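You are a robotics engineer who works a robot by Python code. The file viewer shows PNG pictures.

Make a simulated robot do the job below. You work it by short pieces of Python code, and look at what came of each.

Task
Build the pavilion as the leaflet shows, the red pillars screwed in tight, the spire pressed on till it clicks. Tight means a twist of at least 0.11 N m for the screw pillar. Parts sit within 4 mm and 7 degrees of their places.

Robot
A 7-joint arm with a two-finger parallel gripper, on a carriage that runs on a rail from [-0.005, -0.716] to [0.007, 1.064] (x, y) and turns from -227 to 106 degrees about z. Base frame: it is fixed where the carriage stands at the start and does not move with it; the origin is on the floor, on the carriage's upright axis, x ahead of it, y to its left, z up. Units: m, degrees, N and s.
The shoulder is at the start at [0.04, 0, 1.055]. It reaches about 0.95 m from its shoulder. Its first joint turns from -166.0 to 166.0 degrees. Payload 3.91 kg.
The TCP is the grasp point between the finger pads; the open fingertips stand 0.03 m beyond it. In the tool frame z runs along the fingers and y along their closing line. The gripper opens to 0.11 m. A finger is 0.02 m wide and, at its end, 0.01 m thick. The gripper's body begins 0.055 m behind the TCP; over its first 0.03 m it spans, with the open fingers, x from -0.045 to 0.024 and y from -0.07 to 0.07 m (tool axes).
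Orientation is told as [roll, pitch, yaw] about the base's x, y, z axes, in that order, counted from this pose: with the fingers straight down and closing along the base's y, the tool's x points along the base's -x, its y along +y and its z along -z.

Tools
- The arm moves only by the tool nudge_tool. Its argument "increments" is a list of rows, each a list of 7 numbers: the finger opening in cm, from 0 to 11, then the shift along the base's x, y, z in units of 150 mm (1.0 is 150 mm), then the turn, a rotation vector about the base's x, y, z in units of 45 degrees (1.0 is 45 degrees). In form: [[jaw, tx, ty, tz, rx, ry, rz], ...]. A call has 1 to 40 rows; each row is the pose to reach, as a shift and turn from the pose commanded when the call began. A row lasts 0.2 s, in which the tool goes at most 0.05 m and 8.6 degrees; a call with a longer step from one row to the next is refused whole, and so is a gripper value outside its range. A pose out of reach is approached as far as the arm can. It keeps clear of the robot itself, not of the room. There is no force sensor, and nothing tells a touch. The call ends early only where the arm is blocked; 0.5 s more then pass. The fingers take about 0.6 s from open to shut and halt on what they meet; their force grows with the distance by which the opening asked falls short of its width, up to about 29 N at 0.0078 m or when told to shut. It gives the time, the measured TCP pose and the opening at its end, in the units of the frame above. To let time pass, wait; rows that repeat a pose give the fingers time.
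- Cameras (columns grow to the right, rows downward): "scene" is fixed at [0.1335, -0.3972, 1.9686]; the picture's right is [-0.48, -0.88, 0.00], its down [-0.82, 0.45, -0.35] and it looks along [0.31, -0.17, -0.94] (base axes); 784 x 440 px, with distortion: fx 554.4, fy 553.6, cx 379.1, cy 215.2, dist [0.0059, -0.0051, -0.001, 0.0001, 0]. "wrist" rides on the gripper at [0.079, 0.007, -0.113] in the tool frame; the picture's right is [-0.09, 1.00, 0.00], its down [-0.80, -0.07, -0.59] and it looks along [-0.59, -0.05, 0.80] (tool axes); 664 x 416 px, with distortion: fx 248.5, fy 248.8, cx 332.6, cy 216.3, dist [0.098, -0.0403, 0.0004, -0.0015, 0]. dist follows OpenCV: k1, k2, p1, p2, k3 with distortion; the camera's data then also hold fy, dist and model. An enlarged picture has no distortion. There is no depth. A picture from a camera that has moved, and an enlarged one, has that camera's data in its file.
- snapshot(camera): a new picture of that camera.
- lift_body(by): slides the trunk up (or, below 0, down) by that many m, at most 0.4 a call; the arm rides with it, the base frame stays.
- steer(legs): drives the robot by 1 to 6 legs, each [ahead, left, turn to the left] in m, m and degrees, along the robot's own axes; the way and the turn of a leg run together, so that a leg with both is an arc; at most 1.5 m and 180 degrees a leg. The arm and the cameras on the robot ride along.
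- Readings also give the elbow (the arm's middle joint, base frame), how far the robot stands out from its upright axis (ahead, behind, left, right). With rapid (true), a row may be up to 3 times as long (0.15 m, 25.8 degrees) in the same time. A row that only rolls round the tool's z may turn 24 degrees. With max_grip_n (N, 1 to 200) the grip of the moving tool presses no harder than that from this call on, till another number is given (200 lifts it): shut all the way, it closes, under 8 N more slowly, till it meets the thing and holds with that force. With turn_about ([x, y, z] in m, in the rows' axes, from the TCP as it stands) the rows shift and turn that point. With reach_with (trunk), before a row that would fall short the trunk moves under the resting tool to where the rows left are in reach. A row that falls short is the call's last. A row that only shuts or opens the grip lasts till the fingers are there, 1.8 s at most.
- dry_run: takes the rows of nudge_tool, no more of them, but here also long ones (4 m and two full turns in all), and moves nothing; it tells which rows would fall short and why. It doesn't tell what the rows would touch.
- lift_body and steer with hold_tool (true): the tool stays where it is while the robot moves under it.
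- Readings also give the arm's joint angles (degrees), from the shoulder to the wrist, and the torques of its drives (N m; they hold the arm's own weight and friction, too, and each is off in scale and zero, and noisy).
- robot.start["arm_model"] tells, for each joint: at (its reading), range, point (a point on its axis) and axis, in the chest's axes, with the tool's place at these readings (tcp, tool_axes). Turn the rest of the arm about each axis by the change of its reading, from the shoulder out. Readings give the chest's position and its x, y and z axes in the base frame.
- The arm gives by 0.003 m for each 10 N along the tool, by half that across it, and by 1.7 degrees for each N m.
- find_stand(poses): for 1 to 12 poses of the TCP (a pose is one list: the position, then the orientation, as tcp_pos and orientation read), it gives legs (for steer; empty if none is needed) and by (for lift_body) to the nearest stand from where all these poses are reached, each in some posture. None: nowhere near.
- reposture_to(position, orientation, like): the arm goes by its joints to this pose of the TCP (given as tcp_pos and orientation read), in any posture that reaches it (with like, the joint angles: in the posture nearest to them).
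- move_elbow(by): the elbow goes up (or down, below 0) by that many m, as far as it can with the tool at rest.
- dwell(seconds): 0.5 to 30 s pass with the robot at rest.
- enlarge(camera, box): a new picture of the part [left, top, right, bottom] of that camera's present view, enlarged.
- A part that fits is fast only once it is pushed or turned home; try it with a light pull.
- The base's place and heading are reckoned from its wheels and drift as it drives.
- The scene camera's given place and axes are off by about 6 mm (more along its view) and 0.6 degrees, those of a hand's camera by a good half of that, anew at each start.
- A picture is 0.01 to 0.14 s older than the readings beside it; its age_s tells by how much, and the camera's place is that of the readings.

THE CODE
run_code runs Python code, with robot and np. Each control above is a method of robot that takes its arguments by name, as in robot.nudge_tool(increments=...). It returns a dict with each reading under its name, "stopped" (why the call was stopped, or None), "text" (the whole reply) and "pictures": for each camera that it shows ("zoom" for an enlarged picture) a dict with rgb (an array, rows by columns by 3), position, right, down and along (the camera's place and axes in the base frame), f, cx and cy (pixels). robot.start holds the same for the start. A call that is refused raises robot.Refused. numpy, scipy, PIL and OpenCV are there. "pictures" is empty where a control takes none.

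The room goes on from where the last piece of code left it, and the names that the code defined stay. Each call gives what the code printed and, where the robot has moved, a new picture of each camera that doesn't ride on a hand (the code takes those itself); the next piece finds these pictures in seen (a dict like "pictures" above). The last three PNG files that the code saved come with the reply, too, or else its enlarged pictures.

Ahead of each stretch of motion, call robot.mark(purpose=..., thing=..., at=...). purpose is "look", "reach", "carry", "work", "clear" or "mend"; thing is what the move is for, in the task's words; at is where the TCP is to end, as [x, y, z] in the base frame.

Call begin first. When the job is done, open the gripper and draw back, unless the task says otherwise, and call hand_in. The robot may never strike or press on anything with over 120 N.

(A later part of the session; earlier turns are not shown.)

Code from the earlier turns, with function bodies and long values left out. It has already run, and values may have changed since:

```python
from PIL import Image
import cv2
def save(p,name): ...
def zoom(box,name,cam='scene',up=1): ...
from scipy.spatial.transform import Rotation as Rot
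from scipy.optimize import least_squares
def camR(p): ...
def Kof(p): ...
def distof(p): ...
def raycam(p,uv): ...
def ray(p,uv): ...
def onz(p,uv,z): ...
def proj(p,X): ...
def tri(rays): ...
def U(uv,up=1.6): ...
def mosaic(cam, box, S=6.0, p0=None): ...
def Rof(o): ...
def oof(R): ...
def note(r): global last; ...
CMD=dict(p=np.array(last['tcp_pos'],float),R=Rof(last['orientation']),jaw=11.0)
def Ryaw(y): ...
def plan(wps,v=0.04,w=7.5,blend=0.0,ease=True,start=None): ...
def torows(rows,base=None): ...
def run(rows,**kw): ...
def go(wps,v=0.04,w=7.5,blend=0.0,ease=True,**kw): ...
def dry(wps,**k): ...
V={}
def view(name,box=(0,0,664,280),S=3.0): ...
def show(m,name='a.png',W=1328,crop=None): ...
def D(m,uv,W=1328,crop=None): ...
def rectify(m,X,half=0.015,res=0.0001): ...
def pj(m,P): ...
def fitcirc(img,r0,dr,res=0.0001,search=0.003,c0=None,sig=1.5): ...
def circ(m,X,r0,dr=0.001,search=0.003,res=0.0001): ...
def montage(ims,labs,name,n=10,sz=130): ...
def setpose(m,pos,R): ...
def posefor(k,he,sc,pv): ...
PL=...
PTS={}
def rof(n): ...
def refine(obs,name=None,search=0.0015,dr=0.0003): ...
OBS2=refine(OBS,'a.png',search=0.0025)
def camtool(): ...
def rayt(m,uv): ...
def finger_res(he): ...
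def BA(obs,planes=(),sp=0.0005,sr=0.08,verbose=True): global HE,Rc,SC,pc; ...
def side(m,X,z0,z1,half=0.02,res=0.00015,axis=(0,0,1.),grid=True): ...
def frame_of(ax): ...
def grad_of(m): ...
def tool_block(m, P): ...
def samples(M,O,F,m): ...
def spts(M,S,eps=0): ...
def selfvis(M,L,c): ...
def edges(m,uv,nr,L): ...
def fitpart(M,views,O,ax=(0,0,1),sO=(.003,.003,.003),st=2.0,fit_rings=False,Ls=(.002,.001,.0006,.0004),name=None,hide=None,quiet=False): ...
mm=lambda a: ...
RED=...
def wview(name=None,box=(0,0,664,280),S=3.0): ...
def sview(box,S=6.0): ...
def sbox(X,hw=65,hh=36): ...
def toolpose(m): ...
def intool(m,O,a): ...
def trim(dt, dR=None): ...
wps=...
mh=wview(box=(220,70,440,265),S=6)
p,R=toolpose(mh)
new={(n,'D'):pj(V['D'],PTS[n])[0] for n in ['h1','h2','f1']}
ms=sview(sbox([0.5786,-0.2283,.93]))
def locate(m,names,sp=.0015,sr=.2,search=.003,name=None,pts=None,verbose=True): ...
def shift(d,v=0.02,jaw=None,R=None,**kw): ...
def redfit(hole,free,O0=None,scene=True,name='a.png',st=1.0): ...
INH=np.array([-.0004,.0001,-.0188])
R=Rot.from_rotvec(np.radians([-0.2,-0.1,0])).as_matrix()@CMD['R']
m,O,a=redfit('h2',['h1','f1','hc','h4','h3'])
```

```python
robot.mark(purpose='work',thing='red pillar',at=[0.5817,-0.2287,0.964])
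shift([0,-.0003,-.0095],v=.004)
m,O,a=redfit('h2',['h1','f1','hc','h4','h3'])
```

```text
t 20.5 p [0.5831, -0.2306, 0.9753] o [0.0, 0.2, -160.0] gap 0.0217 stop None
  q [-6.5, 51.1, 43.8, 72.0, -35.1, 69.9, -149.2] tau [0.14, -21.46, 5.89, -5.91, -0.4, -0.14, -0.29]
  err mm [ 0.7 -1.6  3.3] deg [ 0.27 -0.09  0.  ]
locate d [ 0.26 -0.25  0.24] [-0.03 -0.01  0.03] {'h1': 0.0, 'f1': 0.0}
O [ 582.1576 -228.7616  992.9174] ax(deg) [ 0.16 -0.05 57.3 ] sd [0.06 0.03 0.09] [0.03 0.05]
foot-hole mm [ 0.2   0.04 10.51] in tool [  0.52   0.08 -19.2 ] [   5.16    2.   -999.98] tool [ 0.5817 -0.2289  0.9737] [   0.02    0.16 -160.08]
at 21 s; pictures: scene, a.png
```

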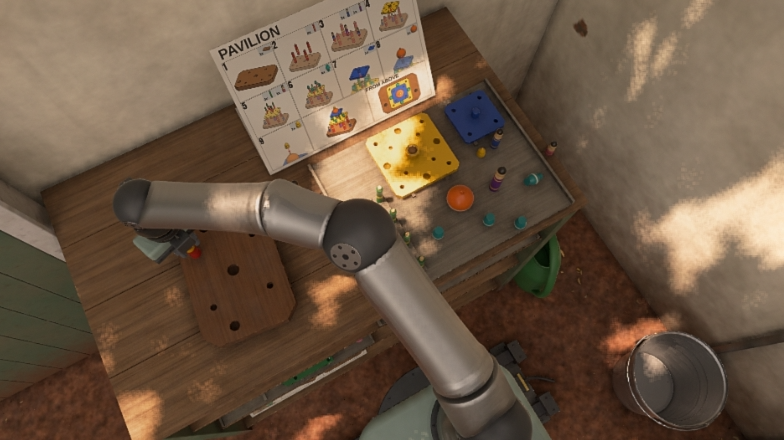

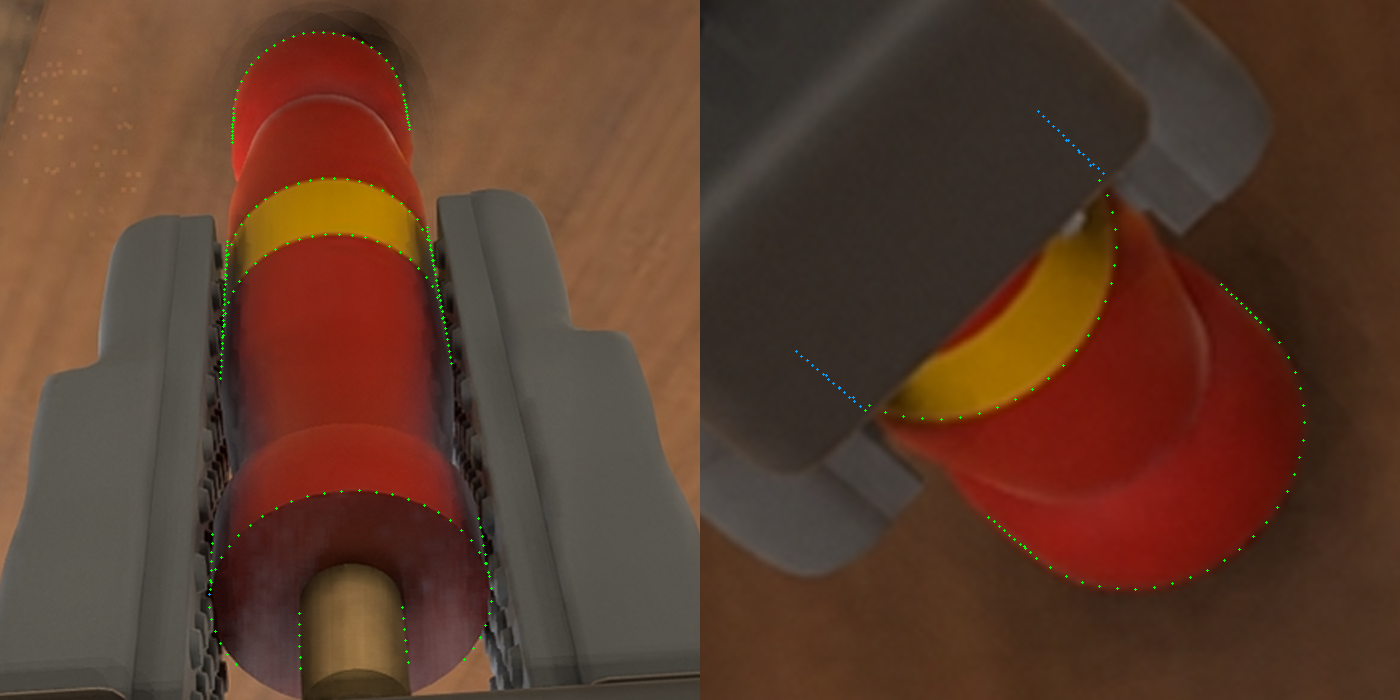

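```python
def rollrows(deg,dz=0,w=20,jaw=None,start=None,dxy=(0,0)):
    # turn about the tool's own z; deg>0 is clockwise seen from above
    s=start or CMD; n=int(np.ceil(abs(deg)/w+1)); u=np.ones(n); 
    if n>2: u[0]=u[-1]=.5
    u=np.cumsum(u)/u.sum(); j=s['jaw'] if jaw is None else jaw
    return [(s['p']+np.array([dxy[0],dxy[1],dz])*x,s['R']@Rot.from_rotvec([0,0,np.radians(deg)*x]).as_matrix(),j) for x in u]
try:
    r=run(rollrows(150,-.0005))
except robot.Refused as e:
    print('refused',e); r=run(rollrows(150,0))
m,O,a=redfit('h2',['h1','f1','hc','h4','h3','f2'],scene=False); show(m,'b.png')
```

```text
t 22.7 p [0.5857, -0.2282, 0.9722] o [-0.1, 0.1, 50.3] gap 0.0217 stop None
  q [-23.5, 44.9, 12.0, 71.3, -9.4, 64.8, -14.5] tau [-1.08, -23.32, 2.07, -4.42, 0.1, 1.03, -0.18]
  err mm [3.3 0.8 0.7] deg [0.06 0.09 0.3 ]
locate d [-2.84  0.05  0.24] [-0.    0.15  0.25] {'f1': 0.01, 'h3': 0.01}
O [ 581.7687 -228.6272  991.2468] ax(deg) [ 0.04  0.08 57.3 ] sd [0.08 0.1  0.18] [0.05 0.04]
foot-hole mm [ 0.01 -0.04  8.84] in tool [  0.23   0.04 -18.89] [    2.25     0.37 -1000.  ] tool [ 0.5819 -0.2285  0.9724] [-0.    0.21 50.53]
at 23 s; pictures: scene, a.png, b.png
```

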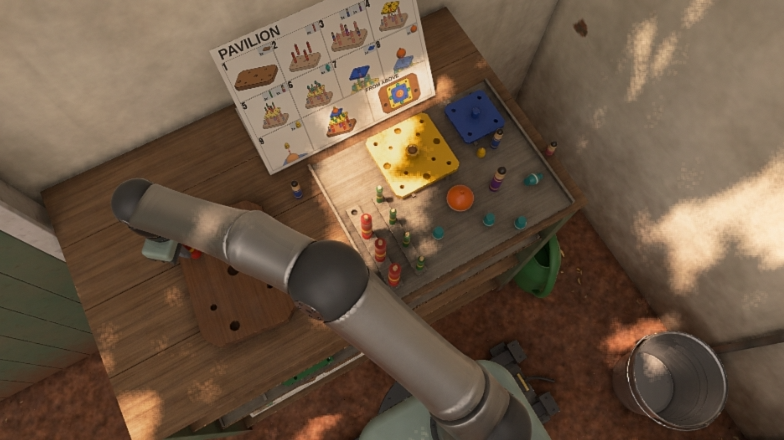

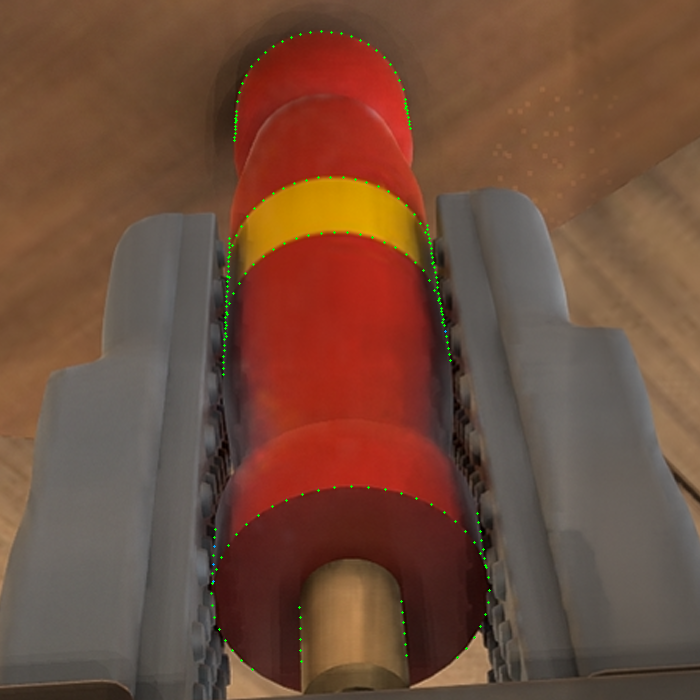

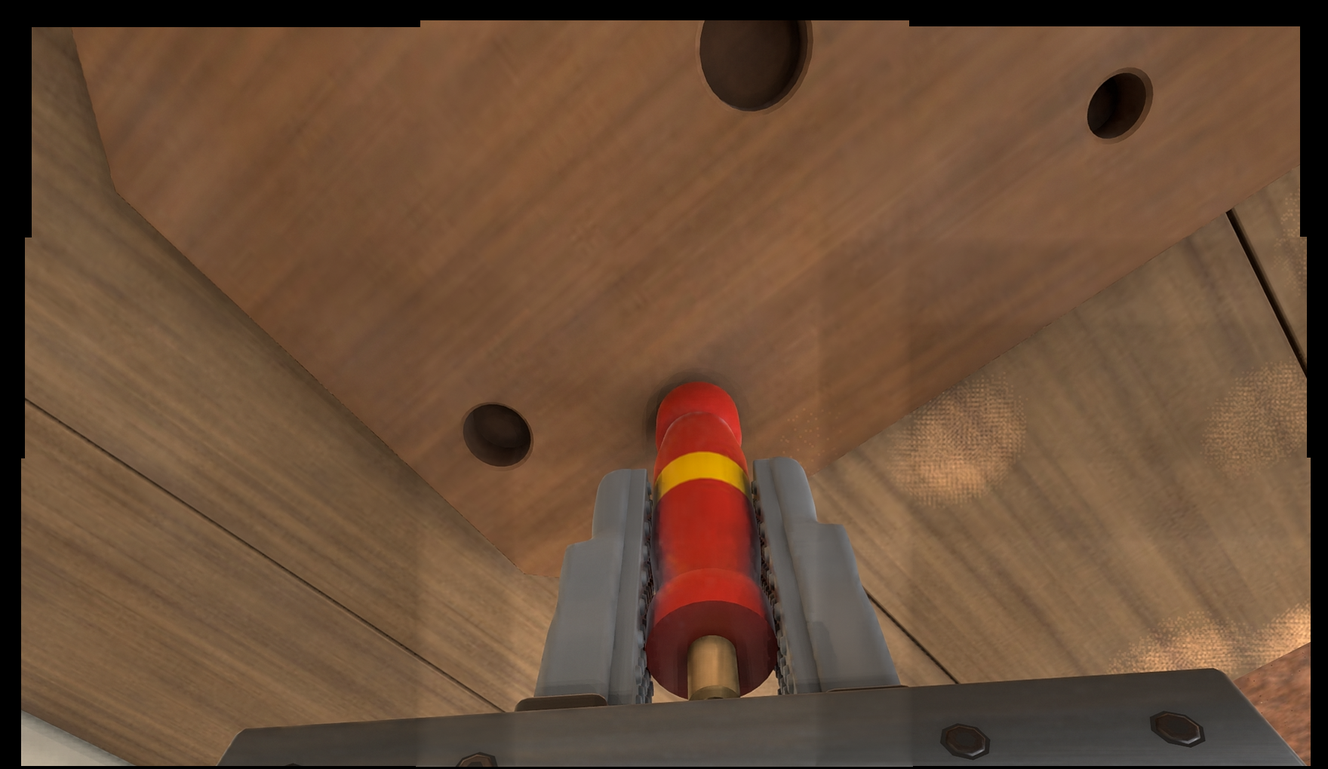

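```python
def basecheck(names=('hc','h3','h4','f2','h1','f1','h2'),update=False,name='c.png',search=.004):
    ms=sview([175,205,305,345],S=6); ims=[];labs=[];A_=[];B_=[]
    for n in names:
        Y,r,vis=circ(ms,PTS[n],rof(n),dr=.0003,search=search); ims.append(vis); labs.append(f'{n} {r*2000:.1f}'); A_.append(PTS[n][:2]);B_.append(Y[:2])
        print(n,np.round((Y-PTS[n])[:2]*1000,2),end='; ')
    print(); montage(ims,labs,name,n=8,sz=160)
    A_=np.array(A_);B_=np.array(B_); ca,cb=A_.mean(0),B_.mean(0); H=(A_-ca).T@(B_-cb); th=np.arctan2(H[0,1]-H[1,0],H[0,0]+H[1,1]); R2=np.array([[np.cos(th),-np.sin(th)],[np.sin(th),np.cos(th)]])
    print('turn',np.degrees(th).round(2),'centre shift',np.round((R2@(PTS['hc'][:2]-ca)+cb-PTS['hc'][:2])*1000,2),'res',np.abs((A_-ca)@R2.T+cb-B_).max()*1000)
    if update:
        for n in PL[0]: PTS[n]=np.array([*(R2@(PTS[n][:2]-ca)+cb),PTS[n][2]])
    return ms
PTS0={k:v.copy() for k,v in PTS.items()}
ms=basecheck(('hc','h3','h4','f2')); show(ms,'a.png',W=780)
```

```text
hc [0.36 0.14]; h3 [0.36 0.17]; h4 [0.3  0.15]; f2 [0.38 0.15]; 
turn -0.02 centre shift [0.35 0.13] res 0.026883992283621705
at 23 s; pictures: c.png, a.png
```

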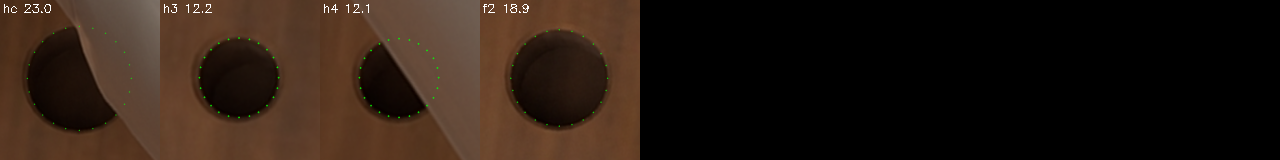

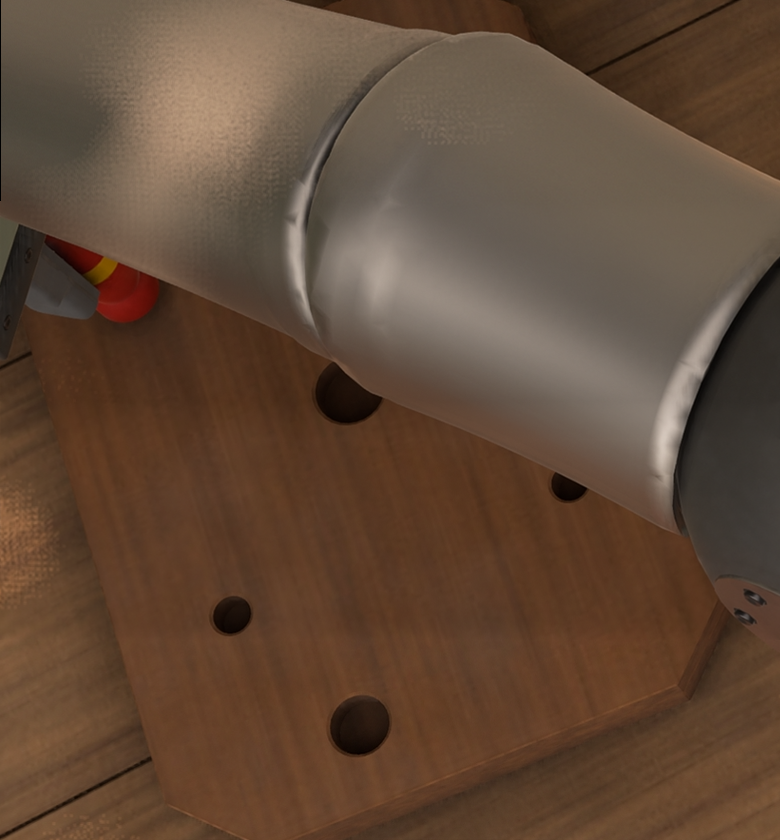

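```python
r=run(rollrows(150,-.0015,dxy=(.0022,.0006)))
m,O,a=redfit('h2',['h1','f1','hc','h4','h3','f2'],scene=False); show(m,'b.png')
ms=basecheck(('hc','h3','h4','f2'))
ms=sview(sbox(PTS['yc1'])); 
for n in ['yc1','yg1','yv1']: print(n,(circ(ms,PTS[n],rof(n),dr=.0003,search=.002)[0]-PTS[n])*1000)
```

```text
t 24.9 p [0.5846, -0.2312, 0.9717] o [-0.1, -0.1, -100.0] gap 0.0217 stop None
  q [-42.2, 46.0, -20.8, 71.5, 16.2, 65.5, 120.1] tau [-1.06, -23.45, -2.08, -8.85, 0.25, -0.93, -0.13]
  err mm [ 0.  -2.8  1.7] deg [ 0.12  0.22 -0.  ]
locate d [-1.84  0.68  0.41] [-0.01  0.07 -0.01] {'f1': 0.01, 'h3': 0.04, 'f2': 0.03}
O [ 582.0755 -228.8288  990.0254] ax(deg) [ 0.17 -0.09 57.3 ] sd [0.03 0.15 0.22] [0.06 0.03]
foot-hole mm [0.1  0.04 7.62] in tool [  0.12   0.03 -19.05] [  -3.12    1.54 -999.99] tool [ 0.582 -0.229  0.971] [ -0.09  -0.12 -99.94]
hc [1.22 2.16]; h3 [-1.17  3.93]; h4 [ 4.   -1.84]; f2 [0.36 0.26]; 
turn 1.96 centre shift [1.56 3.01] res 2.6947108177514947
yc1 [0.1406 0.0111 0.    ]
yg1 [0.0277 0.1317 0.    ]
yv1 [0.019  0.0772 0.    ]
at 25 s; pictures: scene, a.png, b.png, c.png
```

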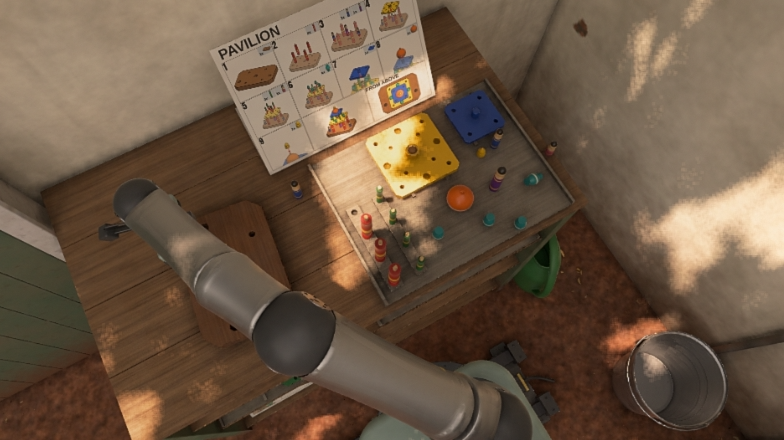

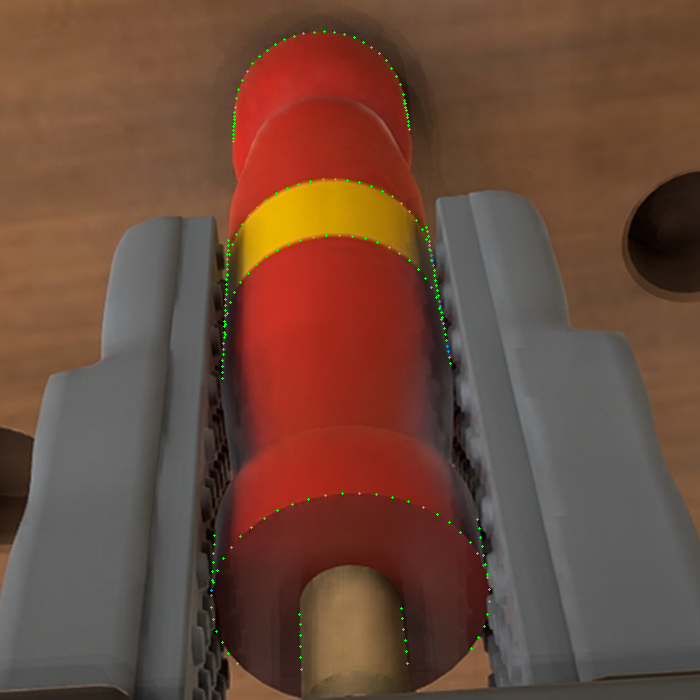

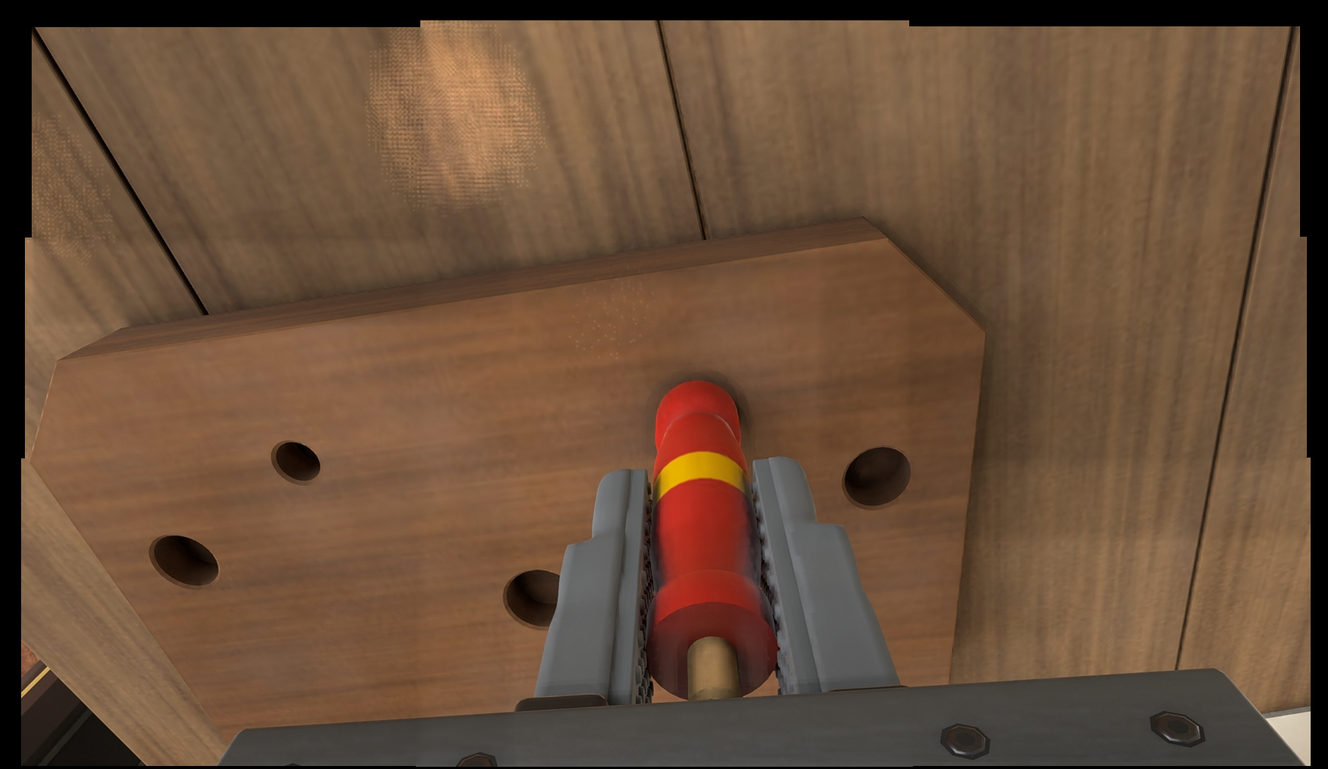

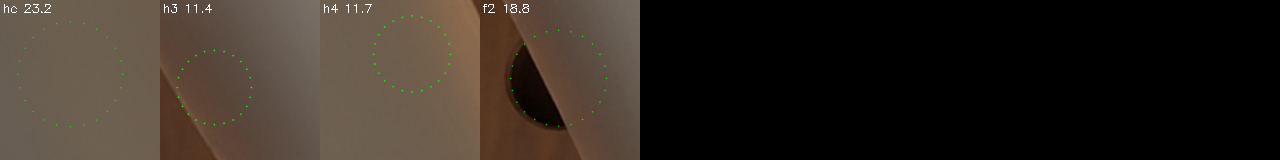

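```python
def hold(j,s=None,n=1):
    s=s or CMD; return [(s['p'].copy(),s['R'],j)]*n
def st(rows): return dict(p=rows[-1][0],R=rows[-1][1],jaw=rows[-1][2])
rows=hold(3.4); rows+=rollrows(-320,.001,w=23,start=st(rows),dxy=(-.0012,-.0003))
print(robot.dry_run(increments=torows(rows))['text'])
r=run(rows)
m,O,a=redfit('h2',['h1','f1','hc','h4','h3','f2'],O0=O,scene=True)
```

```text
every row is in reach
t 28.7 p [0.5835, -0.229, 0.9696] o [0.2, 0.2, -139.7] gap 0.0344 stop None
  q [-5.2, 52.5, 46.9, 72.1, -38.0, 70.7, -167.9] tau [-1.17, -25.72, 8.11, -7.05, 0.01, -0.06, -0.19]
  err mm [ 0.1 -0.3 -1.4] deg [ 0.18 -0.18  0.3 ]
locate d [-1.28 -1.52 -0.63] [-0.05 -0.07 -0.23] {'f1': 0.02, 'hc': 0.02}
O [ 582.3635 -228.635   989.819 ] ax(deg) [ 0.11  0.08 57.3 ] sd [0.06 0.06 0.1 ] [0.04 0.05]
foot-hole mm [ 0.48 -0.05  7.41] in tool [  0.25   0.11 -21.12] [   5.58    4.29 -999.98] tool [ 0.5822 -0.2287  0.9687] [   0.23    0.18 -140.17]
at 29 s; pictures: scene, a.png
```

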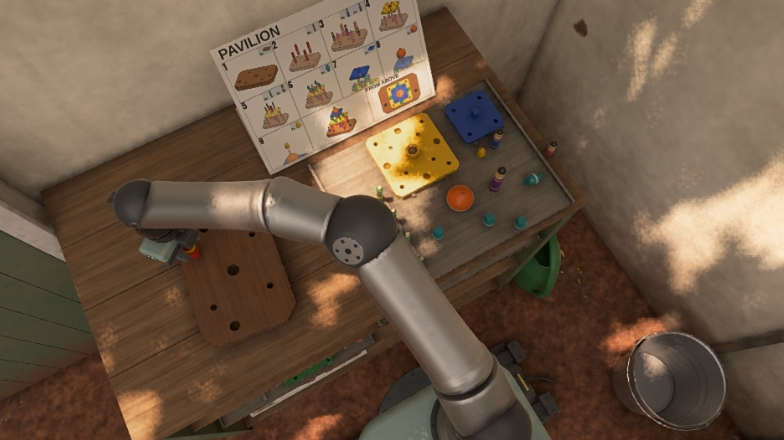

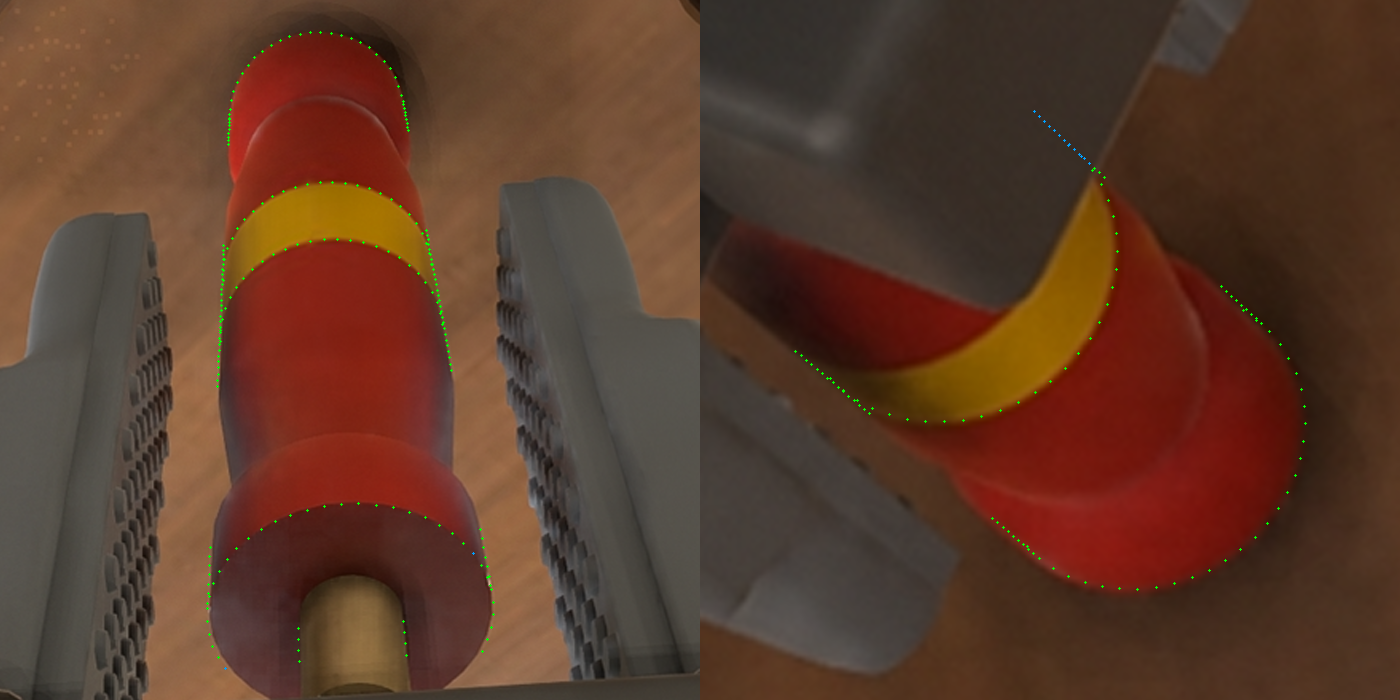

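```python
rows=hold(0.0); rows+=rollrows(370,-.0048,w=22,start=st(rows))
print(robot.dry_run(increments=torows(rows))['text'])
r=run(rows)
m,O,a=redfit('h2',['h1','f1','hc','h4','h3','f2'],O0=O-[0,0,.0037],scene=False)
```

```text
every row is in reach
t 33.8 p [0.5836, -0.2287, 0.9677] o [0.0, 0.0, -150.4] gap 0.0215 stop None
  q [-47.8, 48.1, -31.0, 72.0, 24.7, 66.4, 165.6] tau [-1.42, -23.73, -3.36, -6.44, 0.1, -0.24, -0.28]
  err mm [0.2 0.  1.5] deg [ 0.2  0.1 -0.4]
locate d [-0.59  0.65  0.57] [-0.02  0.08  0.15] {'h1': 0.01, 'f1': 0.01}
O [ 581.9018 -228.5867  987.3159] ax(deg) [-0.02  0.05 57.3 ] sd [0.15 0.08 0.23] [0.04 0.06]
foot-hole mm [0.24 0.05 4.91] in tool [ -0.45   0.06 -20.33] [   -0.12     0.45 -1000.  ] tool [ 0.5823 -0.2283  0.967 ] [   0.08   -0.01 -150.3 ]
at 34 s; pictures: scene, a.png
```

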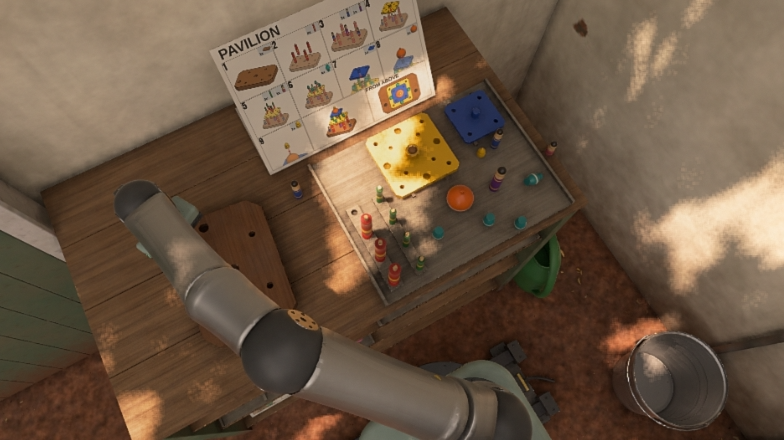

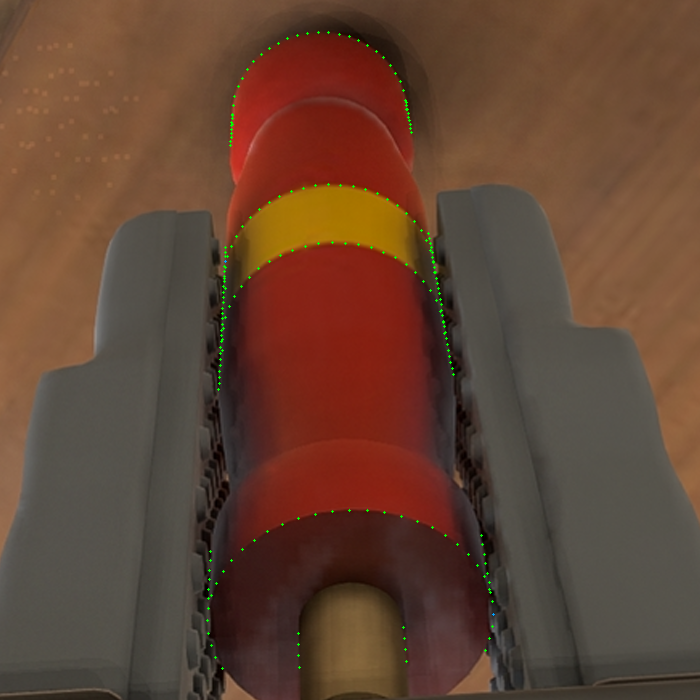

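```python
rows=hold(3.2); rows+=rollrows(-370,.0035,w=23.5,start=st(rows))
r=run(rows)
m,O,a=redfit('h2',['h1','f1','hc','h4','h3','f2'],O0=O,scene=True)
```

```text
t 38.4 p [0.5843, -0.23, 0.9697] o [0.2, 0.2, -139.8] gap 0.0322 stop None
  q [-5.0, 52.9, 47.3, 72.1, -38.6, 70.7, -167.5] tau [-1.15, -26.02, 8.2, -7.01, 0.02, -0.07, -0.17]
  err mm [ 0.9 -1.3 -0. ] deg [ 0.18 -0.18  0.2 ]
locate d [-0.56  0.4  -2.37] [ 0.12 -0.19 -0.29] {'f1': 0.02, 'hc': 0.02}
O [ 582.5376 -228.7818  986.6749] ax(deg) [ 0.09  0.15 57.3 ] sd [0.07 0.07 0.12] [0.05 0.05]
foot-hole mm [ 0.7  -0.32  4.27] in tool [  0.63  -0.18 -20.91] [   9.68    3.16 -999.95] tool [ 0.5823 -0.2293  0.9658] [   0.24    0.39 -140.31]
at 38 s; pictures: scene, a.png
```

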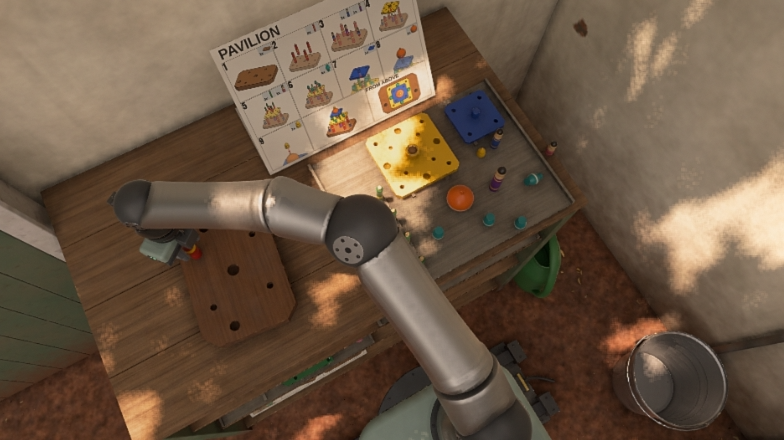

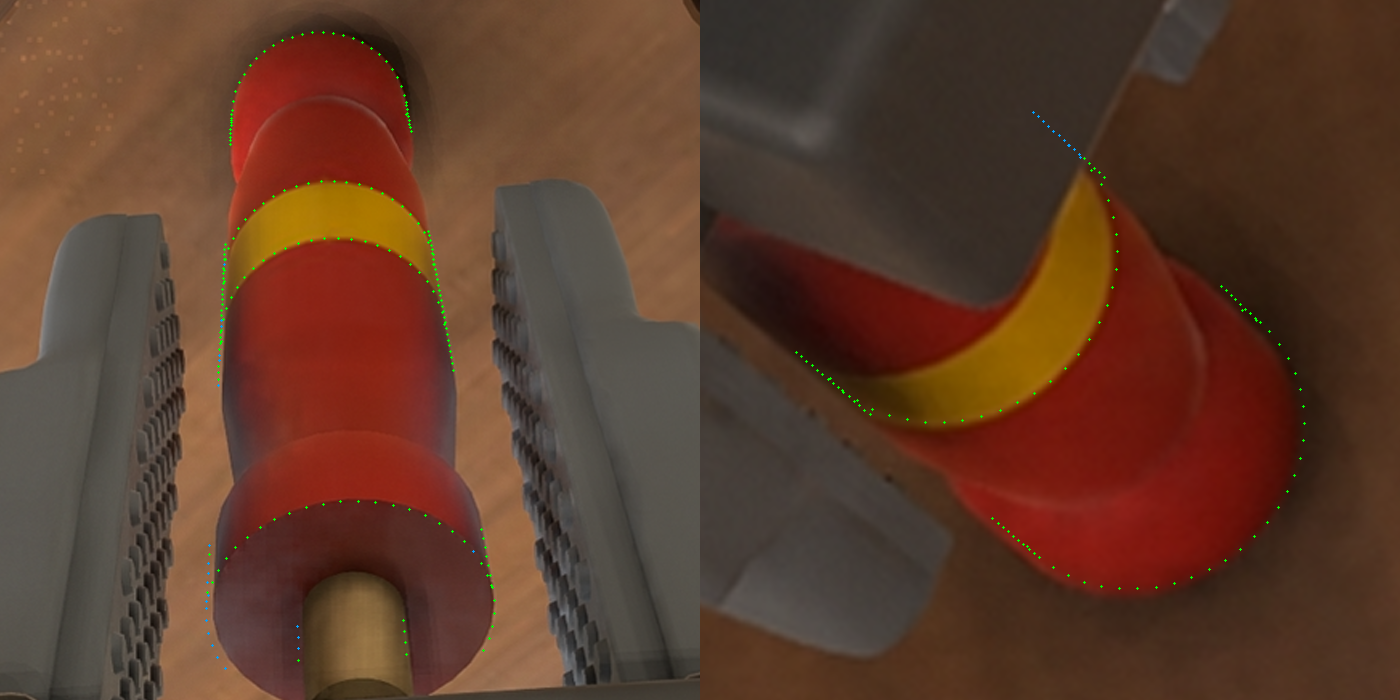

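```python
ms=basecheck(('hc','h3','h4','f2'),update=True)
m,O,a=redfit('h2',['h1','f1','hc','h4','h3','f2'],O0=O,scene=True); show(m,'b.png')
```

```text
hc [0.36 0.15]; h3 [0.37 0.17]; h4 [0.32 0.14]; f2 [0.39 0.16]; 
turn -0.02 centre shift [0.35 0.14] res 0.021182757025561827
locate d [-0.26  0.48 -2.39] [ 0.12 -0.2  -0.28] {'f1': 0.02, 'hc': 0.02}
O [ 581.7016 -229.985   984.007 ] ax(deg) [-0.24 -0.26 57.29] sd [0.08 0.06 0.14] [0.04 0.04]
foot-hole mm [ 0.04 -0.95  1.6 ] in tool [ -1.11   0.06 -18.29] [   0.99    5.17 -999.99] tool [ 0.5827 -0.2292  0.9657] [   0.25    0.41 -140.31]
at 38 s; pictures: c.png, a.png, b.png
```

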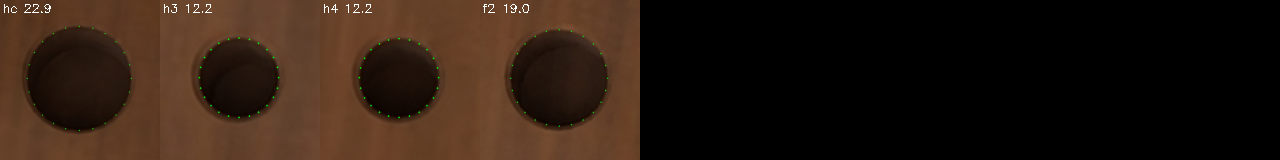

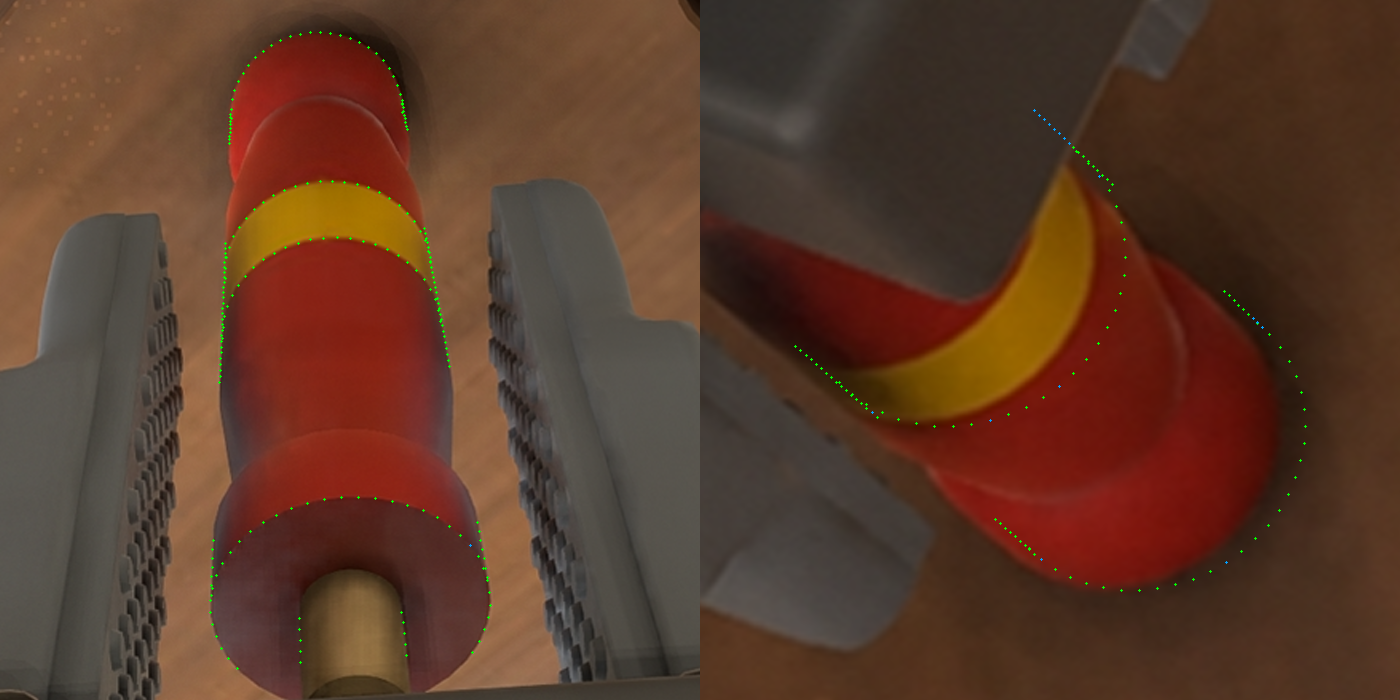

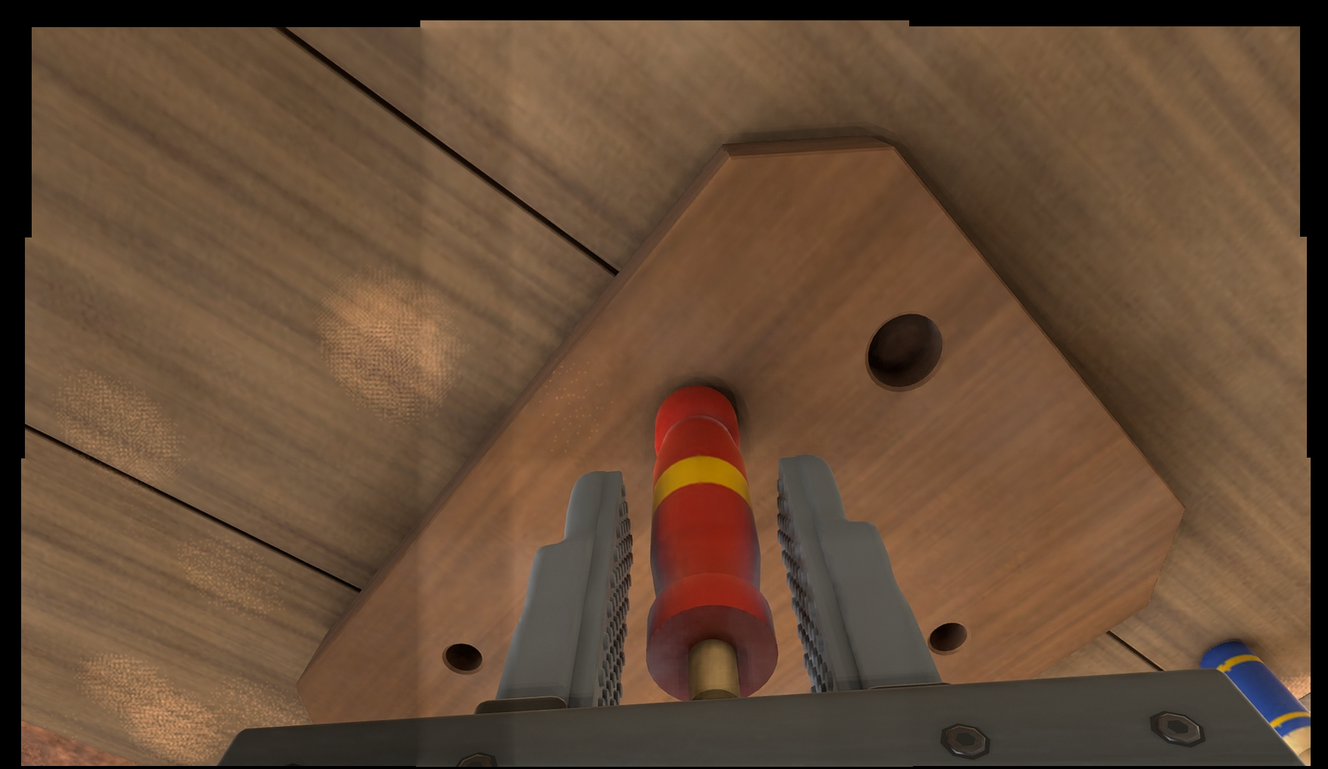

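```python
def circq(m,X,r0,dr=0.0003,search=0.003,res=0.0001):
    half=r0+dr+search+0.002
    img=rectify(m,X,half,res); p=fitcirc(img,r0,dr,res,search); n=img.shape[0]
    Y=np.array([X[0]-(p[1]-(n-1)/2)*res,X[1]-(p[0]-(n-1)/2)*res,X[2]])
    f=np.log(img.astype(np.float32)+20); th=np.linspace(0,2*np.pi,48,endpoint=False); d=np.arange(-6,6.1,1.)[:,None]
    pr=cv2.remap(cv2.GaussianBlur(f,(0,0),1.2),(p[0]+(p[2]+d)*np.cos(th)).astype(np.float32),(p[1]+(p[2]+d)*np.sin(th)).astype(np.float32),cv2.INTER_LINEAR)
    g=np.linalg.norm(np.gradient(pr,axis=0),axis=-1); q=((np.abs(d[g.argmax(0),0])<=1)&(g.max(0)>.012)).mean()
    vis=img.copy()
    for t in th[::2]: cv2.circle(vis,(int(round(p[0]+p[2]*np.cos(t))),int(round(p[1]+p[2]*np.sin(t)))),1,(0,255,0),-1)
    return Y,p[2]*res,vis,q
def inview(m,X,mar=4):
    H,W=m['rgb'].shape[:2]; uu=pj(m,X)[0]
    return (X-m['position'])@np.array(m['along'])>.03 and (uu>mar).all() and (uu<[W-mar,H-mar]).all() and m['rgb'][int(uu[1]),int(uu[0])].max()>0
def locate(m,names,sp=.0015,sr=.2,search=.003,name=None,pts=None,verbose=True,qmin=.55):
    pts=pts or PTS
    p0,R0_=np.array(m['position']),camR(m)
    for it in range(2):
        ob=[];ims=[];labs=[]
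        for n in names:
            X=pts[n]; r=rof(n)
            if not inview(m,X): continue
            Y,rr,vis,q=circq(m,X,r,search=search if it==0 else .001); ims.append(vis); labs.append(f'{n} {rr*2000:.1f} q{q:.2f}')
            if q>qmin and abs(rr-r)<.0004: ob.append((X,raycam(m,pj(m,Y)[0]),n))
        if name and ims: montage(ims,labs,name,n=10,sz=135)
        if not ob: print('no landmarks',labs); return
        def res(x,raw=False):
            p=p0+x[:3]; R=Rot.from_rotvec(x[3:]).as_matrix()@R0_; e=[]
            for X,d,n in ob:
                c=(X-p)@R; e.append((c[:2]/c[2]-d[:2])*np.linalg.norm(X-p0))
            e=np.array(e)
            if raw: return e
            u=e.ravel()/.00007
            return np.concatenate([x[:3]/sp,x[3:]/np.radians(sr),u/np.sqrt(1+(u/3)**2)**.5])
        x=least_squares(res,np.zeros(6),x_scale=1e-3).x
        setpose(m,p0+x[:3],Rot.from_rotvec(x[3:]).as_matrix()@R0_)
    if verbose: print('locate d',np.round(x[:3]*1000,2),np.round(np.degrees(x[3:]),2),{n:round(float(np.hypot(*e))*1000,2) for (_,_,n),e in zip(ob,res(x,True))})
def basecheck(names=('hc','h3','h4','f2','h1','f1','h2'),update=False,name=None,search=.004):
    ms=sview([175,205,305,345],S=6); ims=[];labs=[];A_=[];B_=[]
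    for n in names:
        Y,r,vis,q=circq(ms,PTS[n],rof(n),search=search); ims.append(vis); labs.append(f'{n} {r*2000:.1f} q{q:.2f}')
        if q>.55: A_.append(PTS[n][:2]);B_.append(Y[:2]); print(n,np.round((Y-PTS[n])[:2]*1000,2),end='; ')
    print()
    if name: montage(ims,labs,name,n=8,sz=160)
    if len(A_)<2: print('too few',labs); return ms
    A_=np.array(A_);B_=np.array(B_); ca,cb=A_.mean(0),B_.mean(0); H=(A_-ca).T@(B_-cb); th=np.arctan2(H[0,1]-H[1,0],H[0,0]+H[1,1]); R2=np.array([[np.cos(th),-np.sin(th)],[np.sin(th),np.cos(th)]])
    print('turn',np.degrees(th).round(2),'centre shift',np.round((R2@(PTS['hc'][:2]-ca)+cb-PTS['hc'][:2])*1000,2),'res',np.round(np.abs((A_-ca)@R2.T+cb-B_).max()*1000,2))
    if update:
        for n in PL[0]: PTS[n]=np.array([*(R2@(PTS[n][:2]-ca)+cb),PTS[n][2]])
    return ms
def redfit(hole,O0=None,scene=True,name='a.png',st=1.0,free=None):
    m=wview(box=(70,10,590,275),S=4); locate(m,free or [n for n in PL[0] if n not in DONE and n!=hole],name='c.png')
    p,R=toolpose(m); O0=p+R@INH if O0 is None else O0
    vs=[m]+([sview(sbox(PTS[hole]+[0,0,.03]))] if scene else [])
    O,a,_=fitpart(RED,vs,O0,sO=(.002,.002,.002),st=st,name=name,Ls=(.003,.002,.001,.0006,.0004),hide=lambda m,P:(P[:,2]>O0[2]-.045)&('gap' not in m))
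    print('foot-hole mm',np.round((O-a*.09575-PTS[hole])*1000,2),'in tool',*[np.round(x*1000,2) for x in intool(m,O,a)],'tool',p,np.round(oof(R),2))
    return m,O,a
DONE=set()
m,O,a=redfit('h2',O0=np.array([.5821,-.2286,.9865]))
```

```text
locate d [-0.03  2.44  0.21] [-0.06 -0.06  0.07] {'h1': 0.03, 'h3': 0.02, 'f1': 0.03}
O [ 582.0204 -228.7166  986.9301] ax(deg) [-0.07 -0.09 57.3 ] sd [0.05 0.04 0.08] [0.03 0.04]
foot-hole mm [0.08 0.03 4.52] in tool [ -1.1    0.07 -18.29] [   1.19    5.56 -999.98] tool [ 0.5829 -0.228   0.9686] [   0.3     0.18 -139.96]
at 38 s; pictures: c.png, a.png
```

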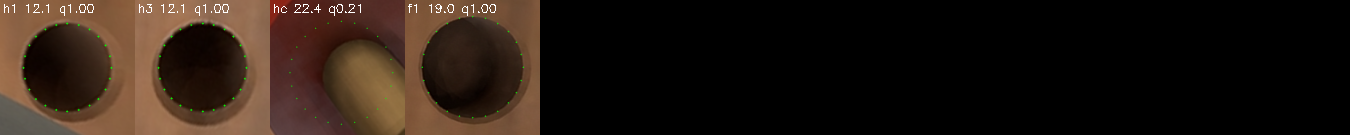

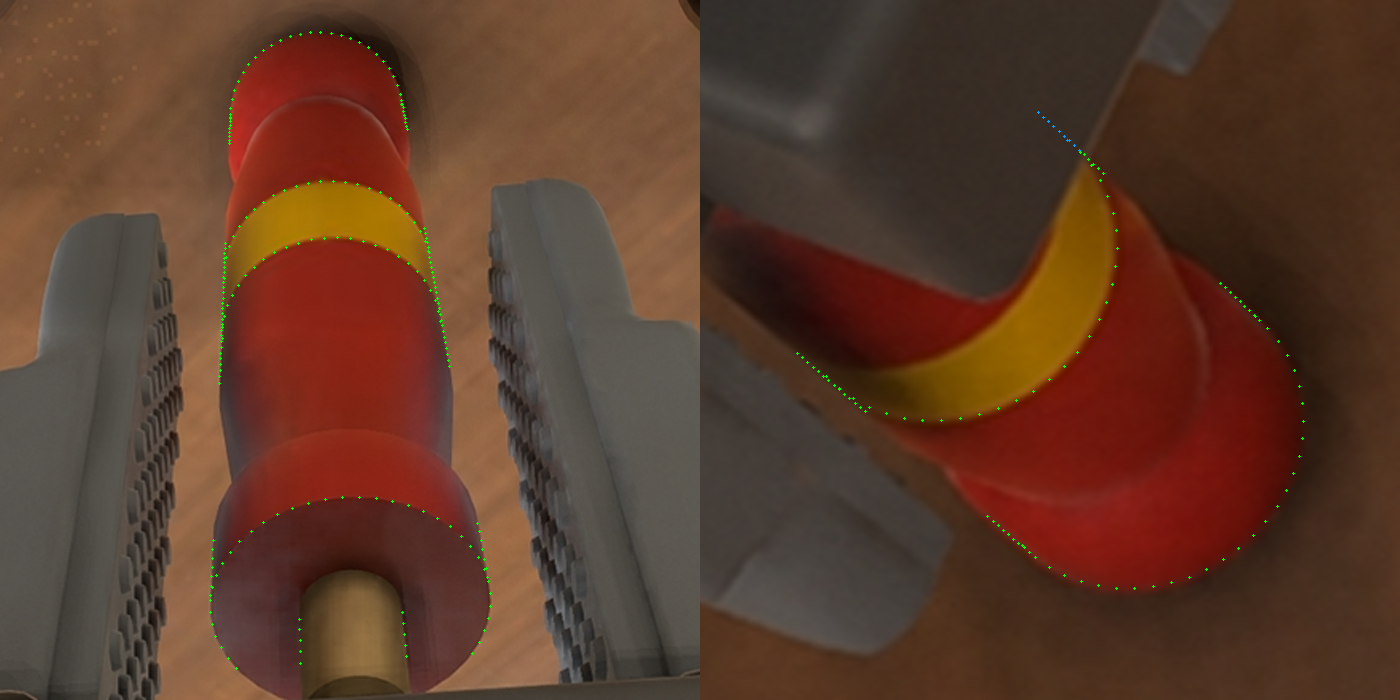

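```python
p,R=trim([-.0008,0,0],[-.002,0,0])
rows=[(p,R,2.6),(p,R,0.0)]; rows+=rollrows(370,-.004,w=22,start=st(rows),dxy=(.0005,.0004))
r=run(rows)
m,O,a=redfit('h2',O0=O-[0,0,.003],scene=False)
```

```text
t 43.4 p [0.584, -0.2299, 0.9659] o [0.2, 0.1, -150.0] gap 0.0214 stop None
  q [-47.7, 48.0, -30.7, 72.2, 24.5, 66.2, 165.4] tau [-1.57, -24.74, -3.43, -6.53, -0.07, -0.13, -0.2]
  err mm [ 0.7 -1.1  0.2] deg [ 0.16 -0.01  0.  ]
locate d [-0.65  0.77  0.03] [-0.09 -0.04  0.12] {'h1': 0.02, 'h3': 0.01, 'f1': 0.02}
O [ 582.3791 -228.5462  984.3541] ax(deg) [ 0.06 -0.01 57.3 ] sd [0.14 0.08 0.23] [0.04 0.06]
foot-hole mm [0.21 0.08 1.95] in tool [ -0.02   0.09 -18.96] [    0.02     2.37 -1000.  ] tool [ 0.5824 -0.2285  0.9654] [   0.09   -0.05 -149.97]
at 43 s; pictures: scene, c.png, a.png
```

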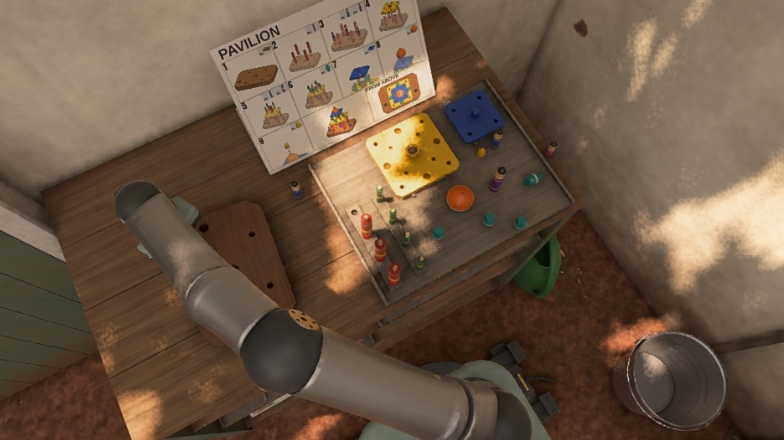

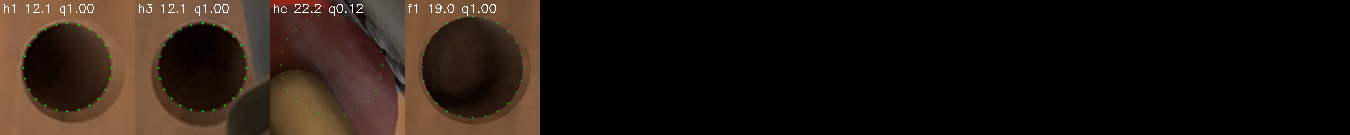

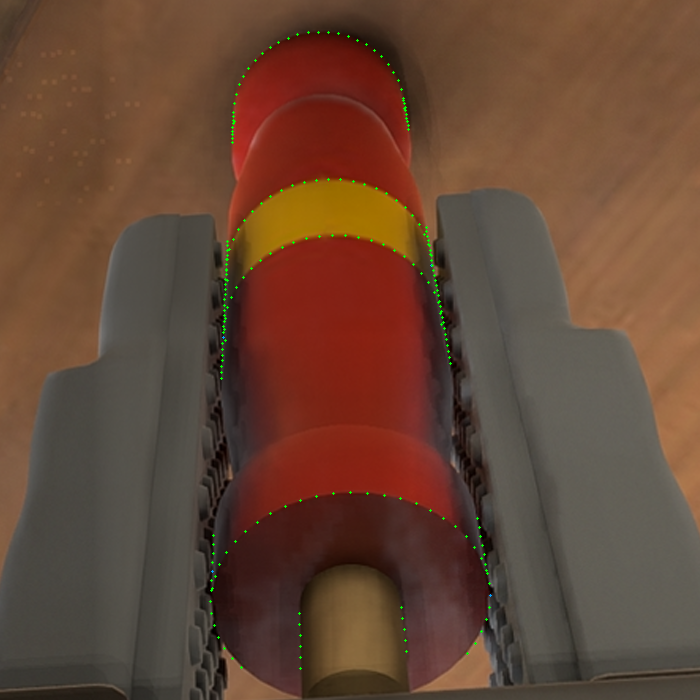

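```python
rows=hold(3.2); rows+=rollrows(-260,.0015,w=23.5,start=st(rows)); rows+=hold(0.0,st(rows))
r=run(rows)
def pinpic(): return wview(box=(290,140,400,255),S=6)
P0=pinpic()
r=run(rollrows(100,-.0012,w=20))
P1=pinpic()
Image.fromarray(np.hstack([P0['rgb'],P1['rgb']])).save('b.png')
m,O,a=redfit('h2',O0=O-[0,0,.001],scene=False)
```

```text
t 47.7 p [0.5835, -0.2291, 0.9664] o [-0.1, 0.4, 110.2] gap 0.0215 stop None
  q [-15.9, 47.1, 25.6, 71.9, -20.7, 65.5, -67.6] tau [-1.22, -27.0, 5.6, -7.89, -0.05, -0.47, -0.21]
  err mm [ 0.2 -0.3 -0.8] deg [-0.05 -0.06  0.2 ]
t 49.3 p [0.5833, -0.2287, 0.9663] o [-0.2, -0.1, 10.0] gap 0.0216 stop None
  q [-28.2, 44.8, 3.8, 72.0, -3.2, 63.3, 22.1] tau [-1.34, -25.59, 1.78, -7.08, -0.13, -0.03, -0.13]
  err mm [0.  0.1 0.3] deg [ 0.11  0.04 -0.  ]
locate d [-1.83  0.28 -0.12] [0.03 0.12 0.28] {'h1': 0.02, 'hc': 0.02}
O [ 581.7944 -228.4033  984.2962] ax(deg) [ 0.03  0.13 57.3 ] sd [0.17 0.04 0.25] [0.03 0.07]
foot-hole mm [-0.31 -0.03  1.89] in tool [ -0.58   0.06 -19.57] [    1.23    -0.06 -1000.  ] tool [ 0.5812 -0.2286  0.9647] [-0.13  0.12 10.18]
at 49 s; pictures: scene, b.png, c.png, a.png
```

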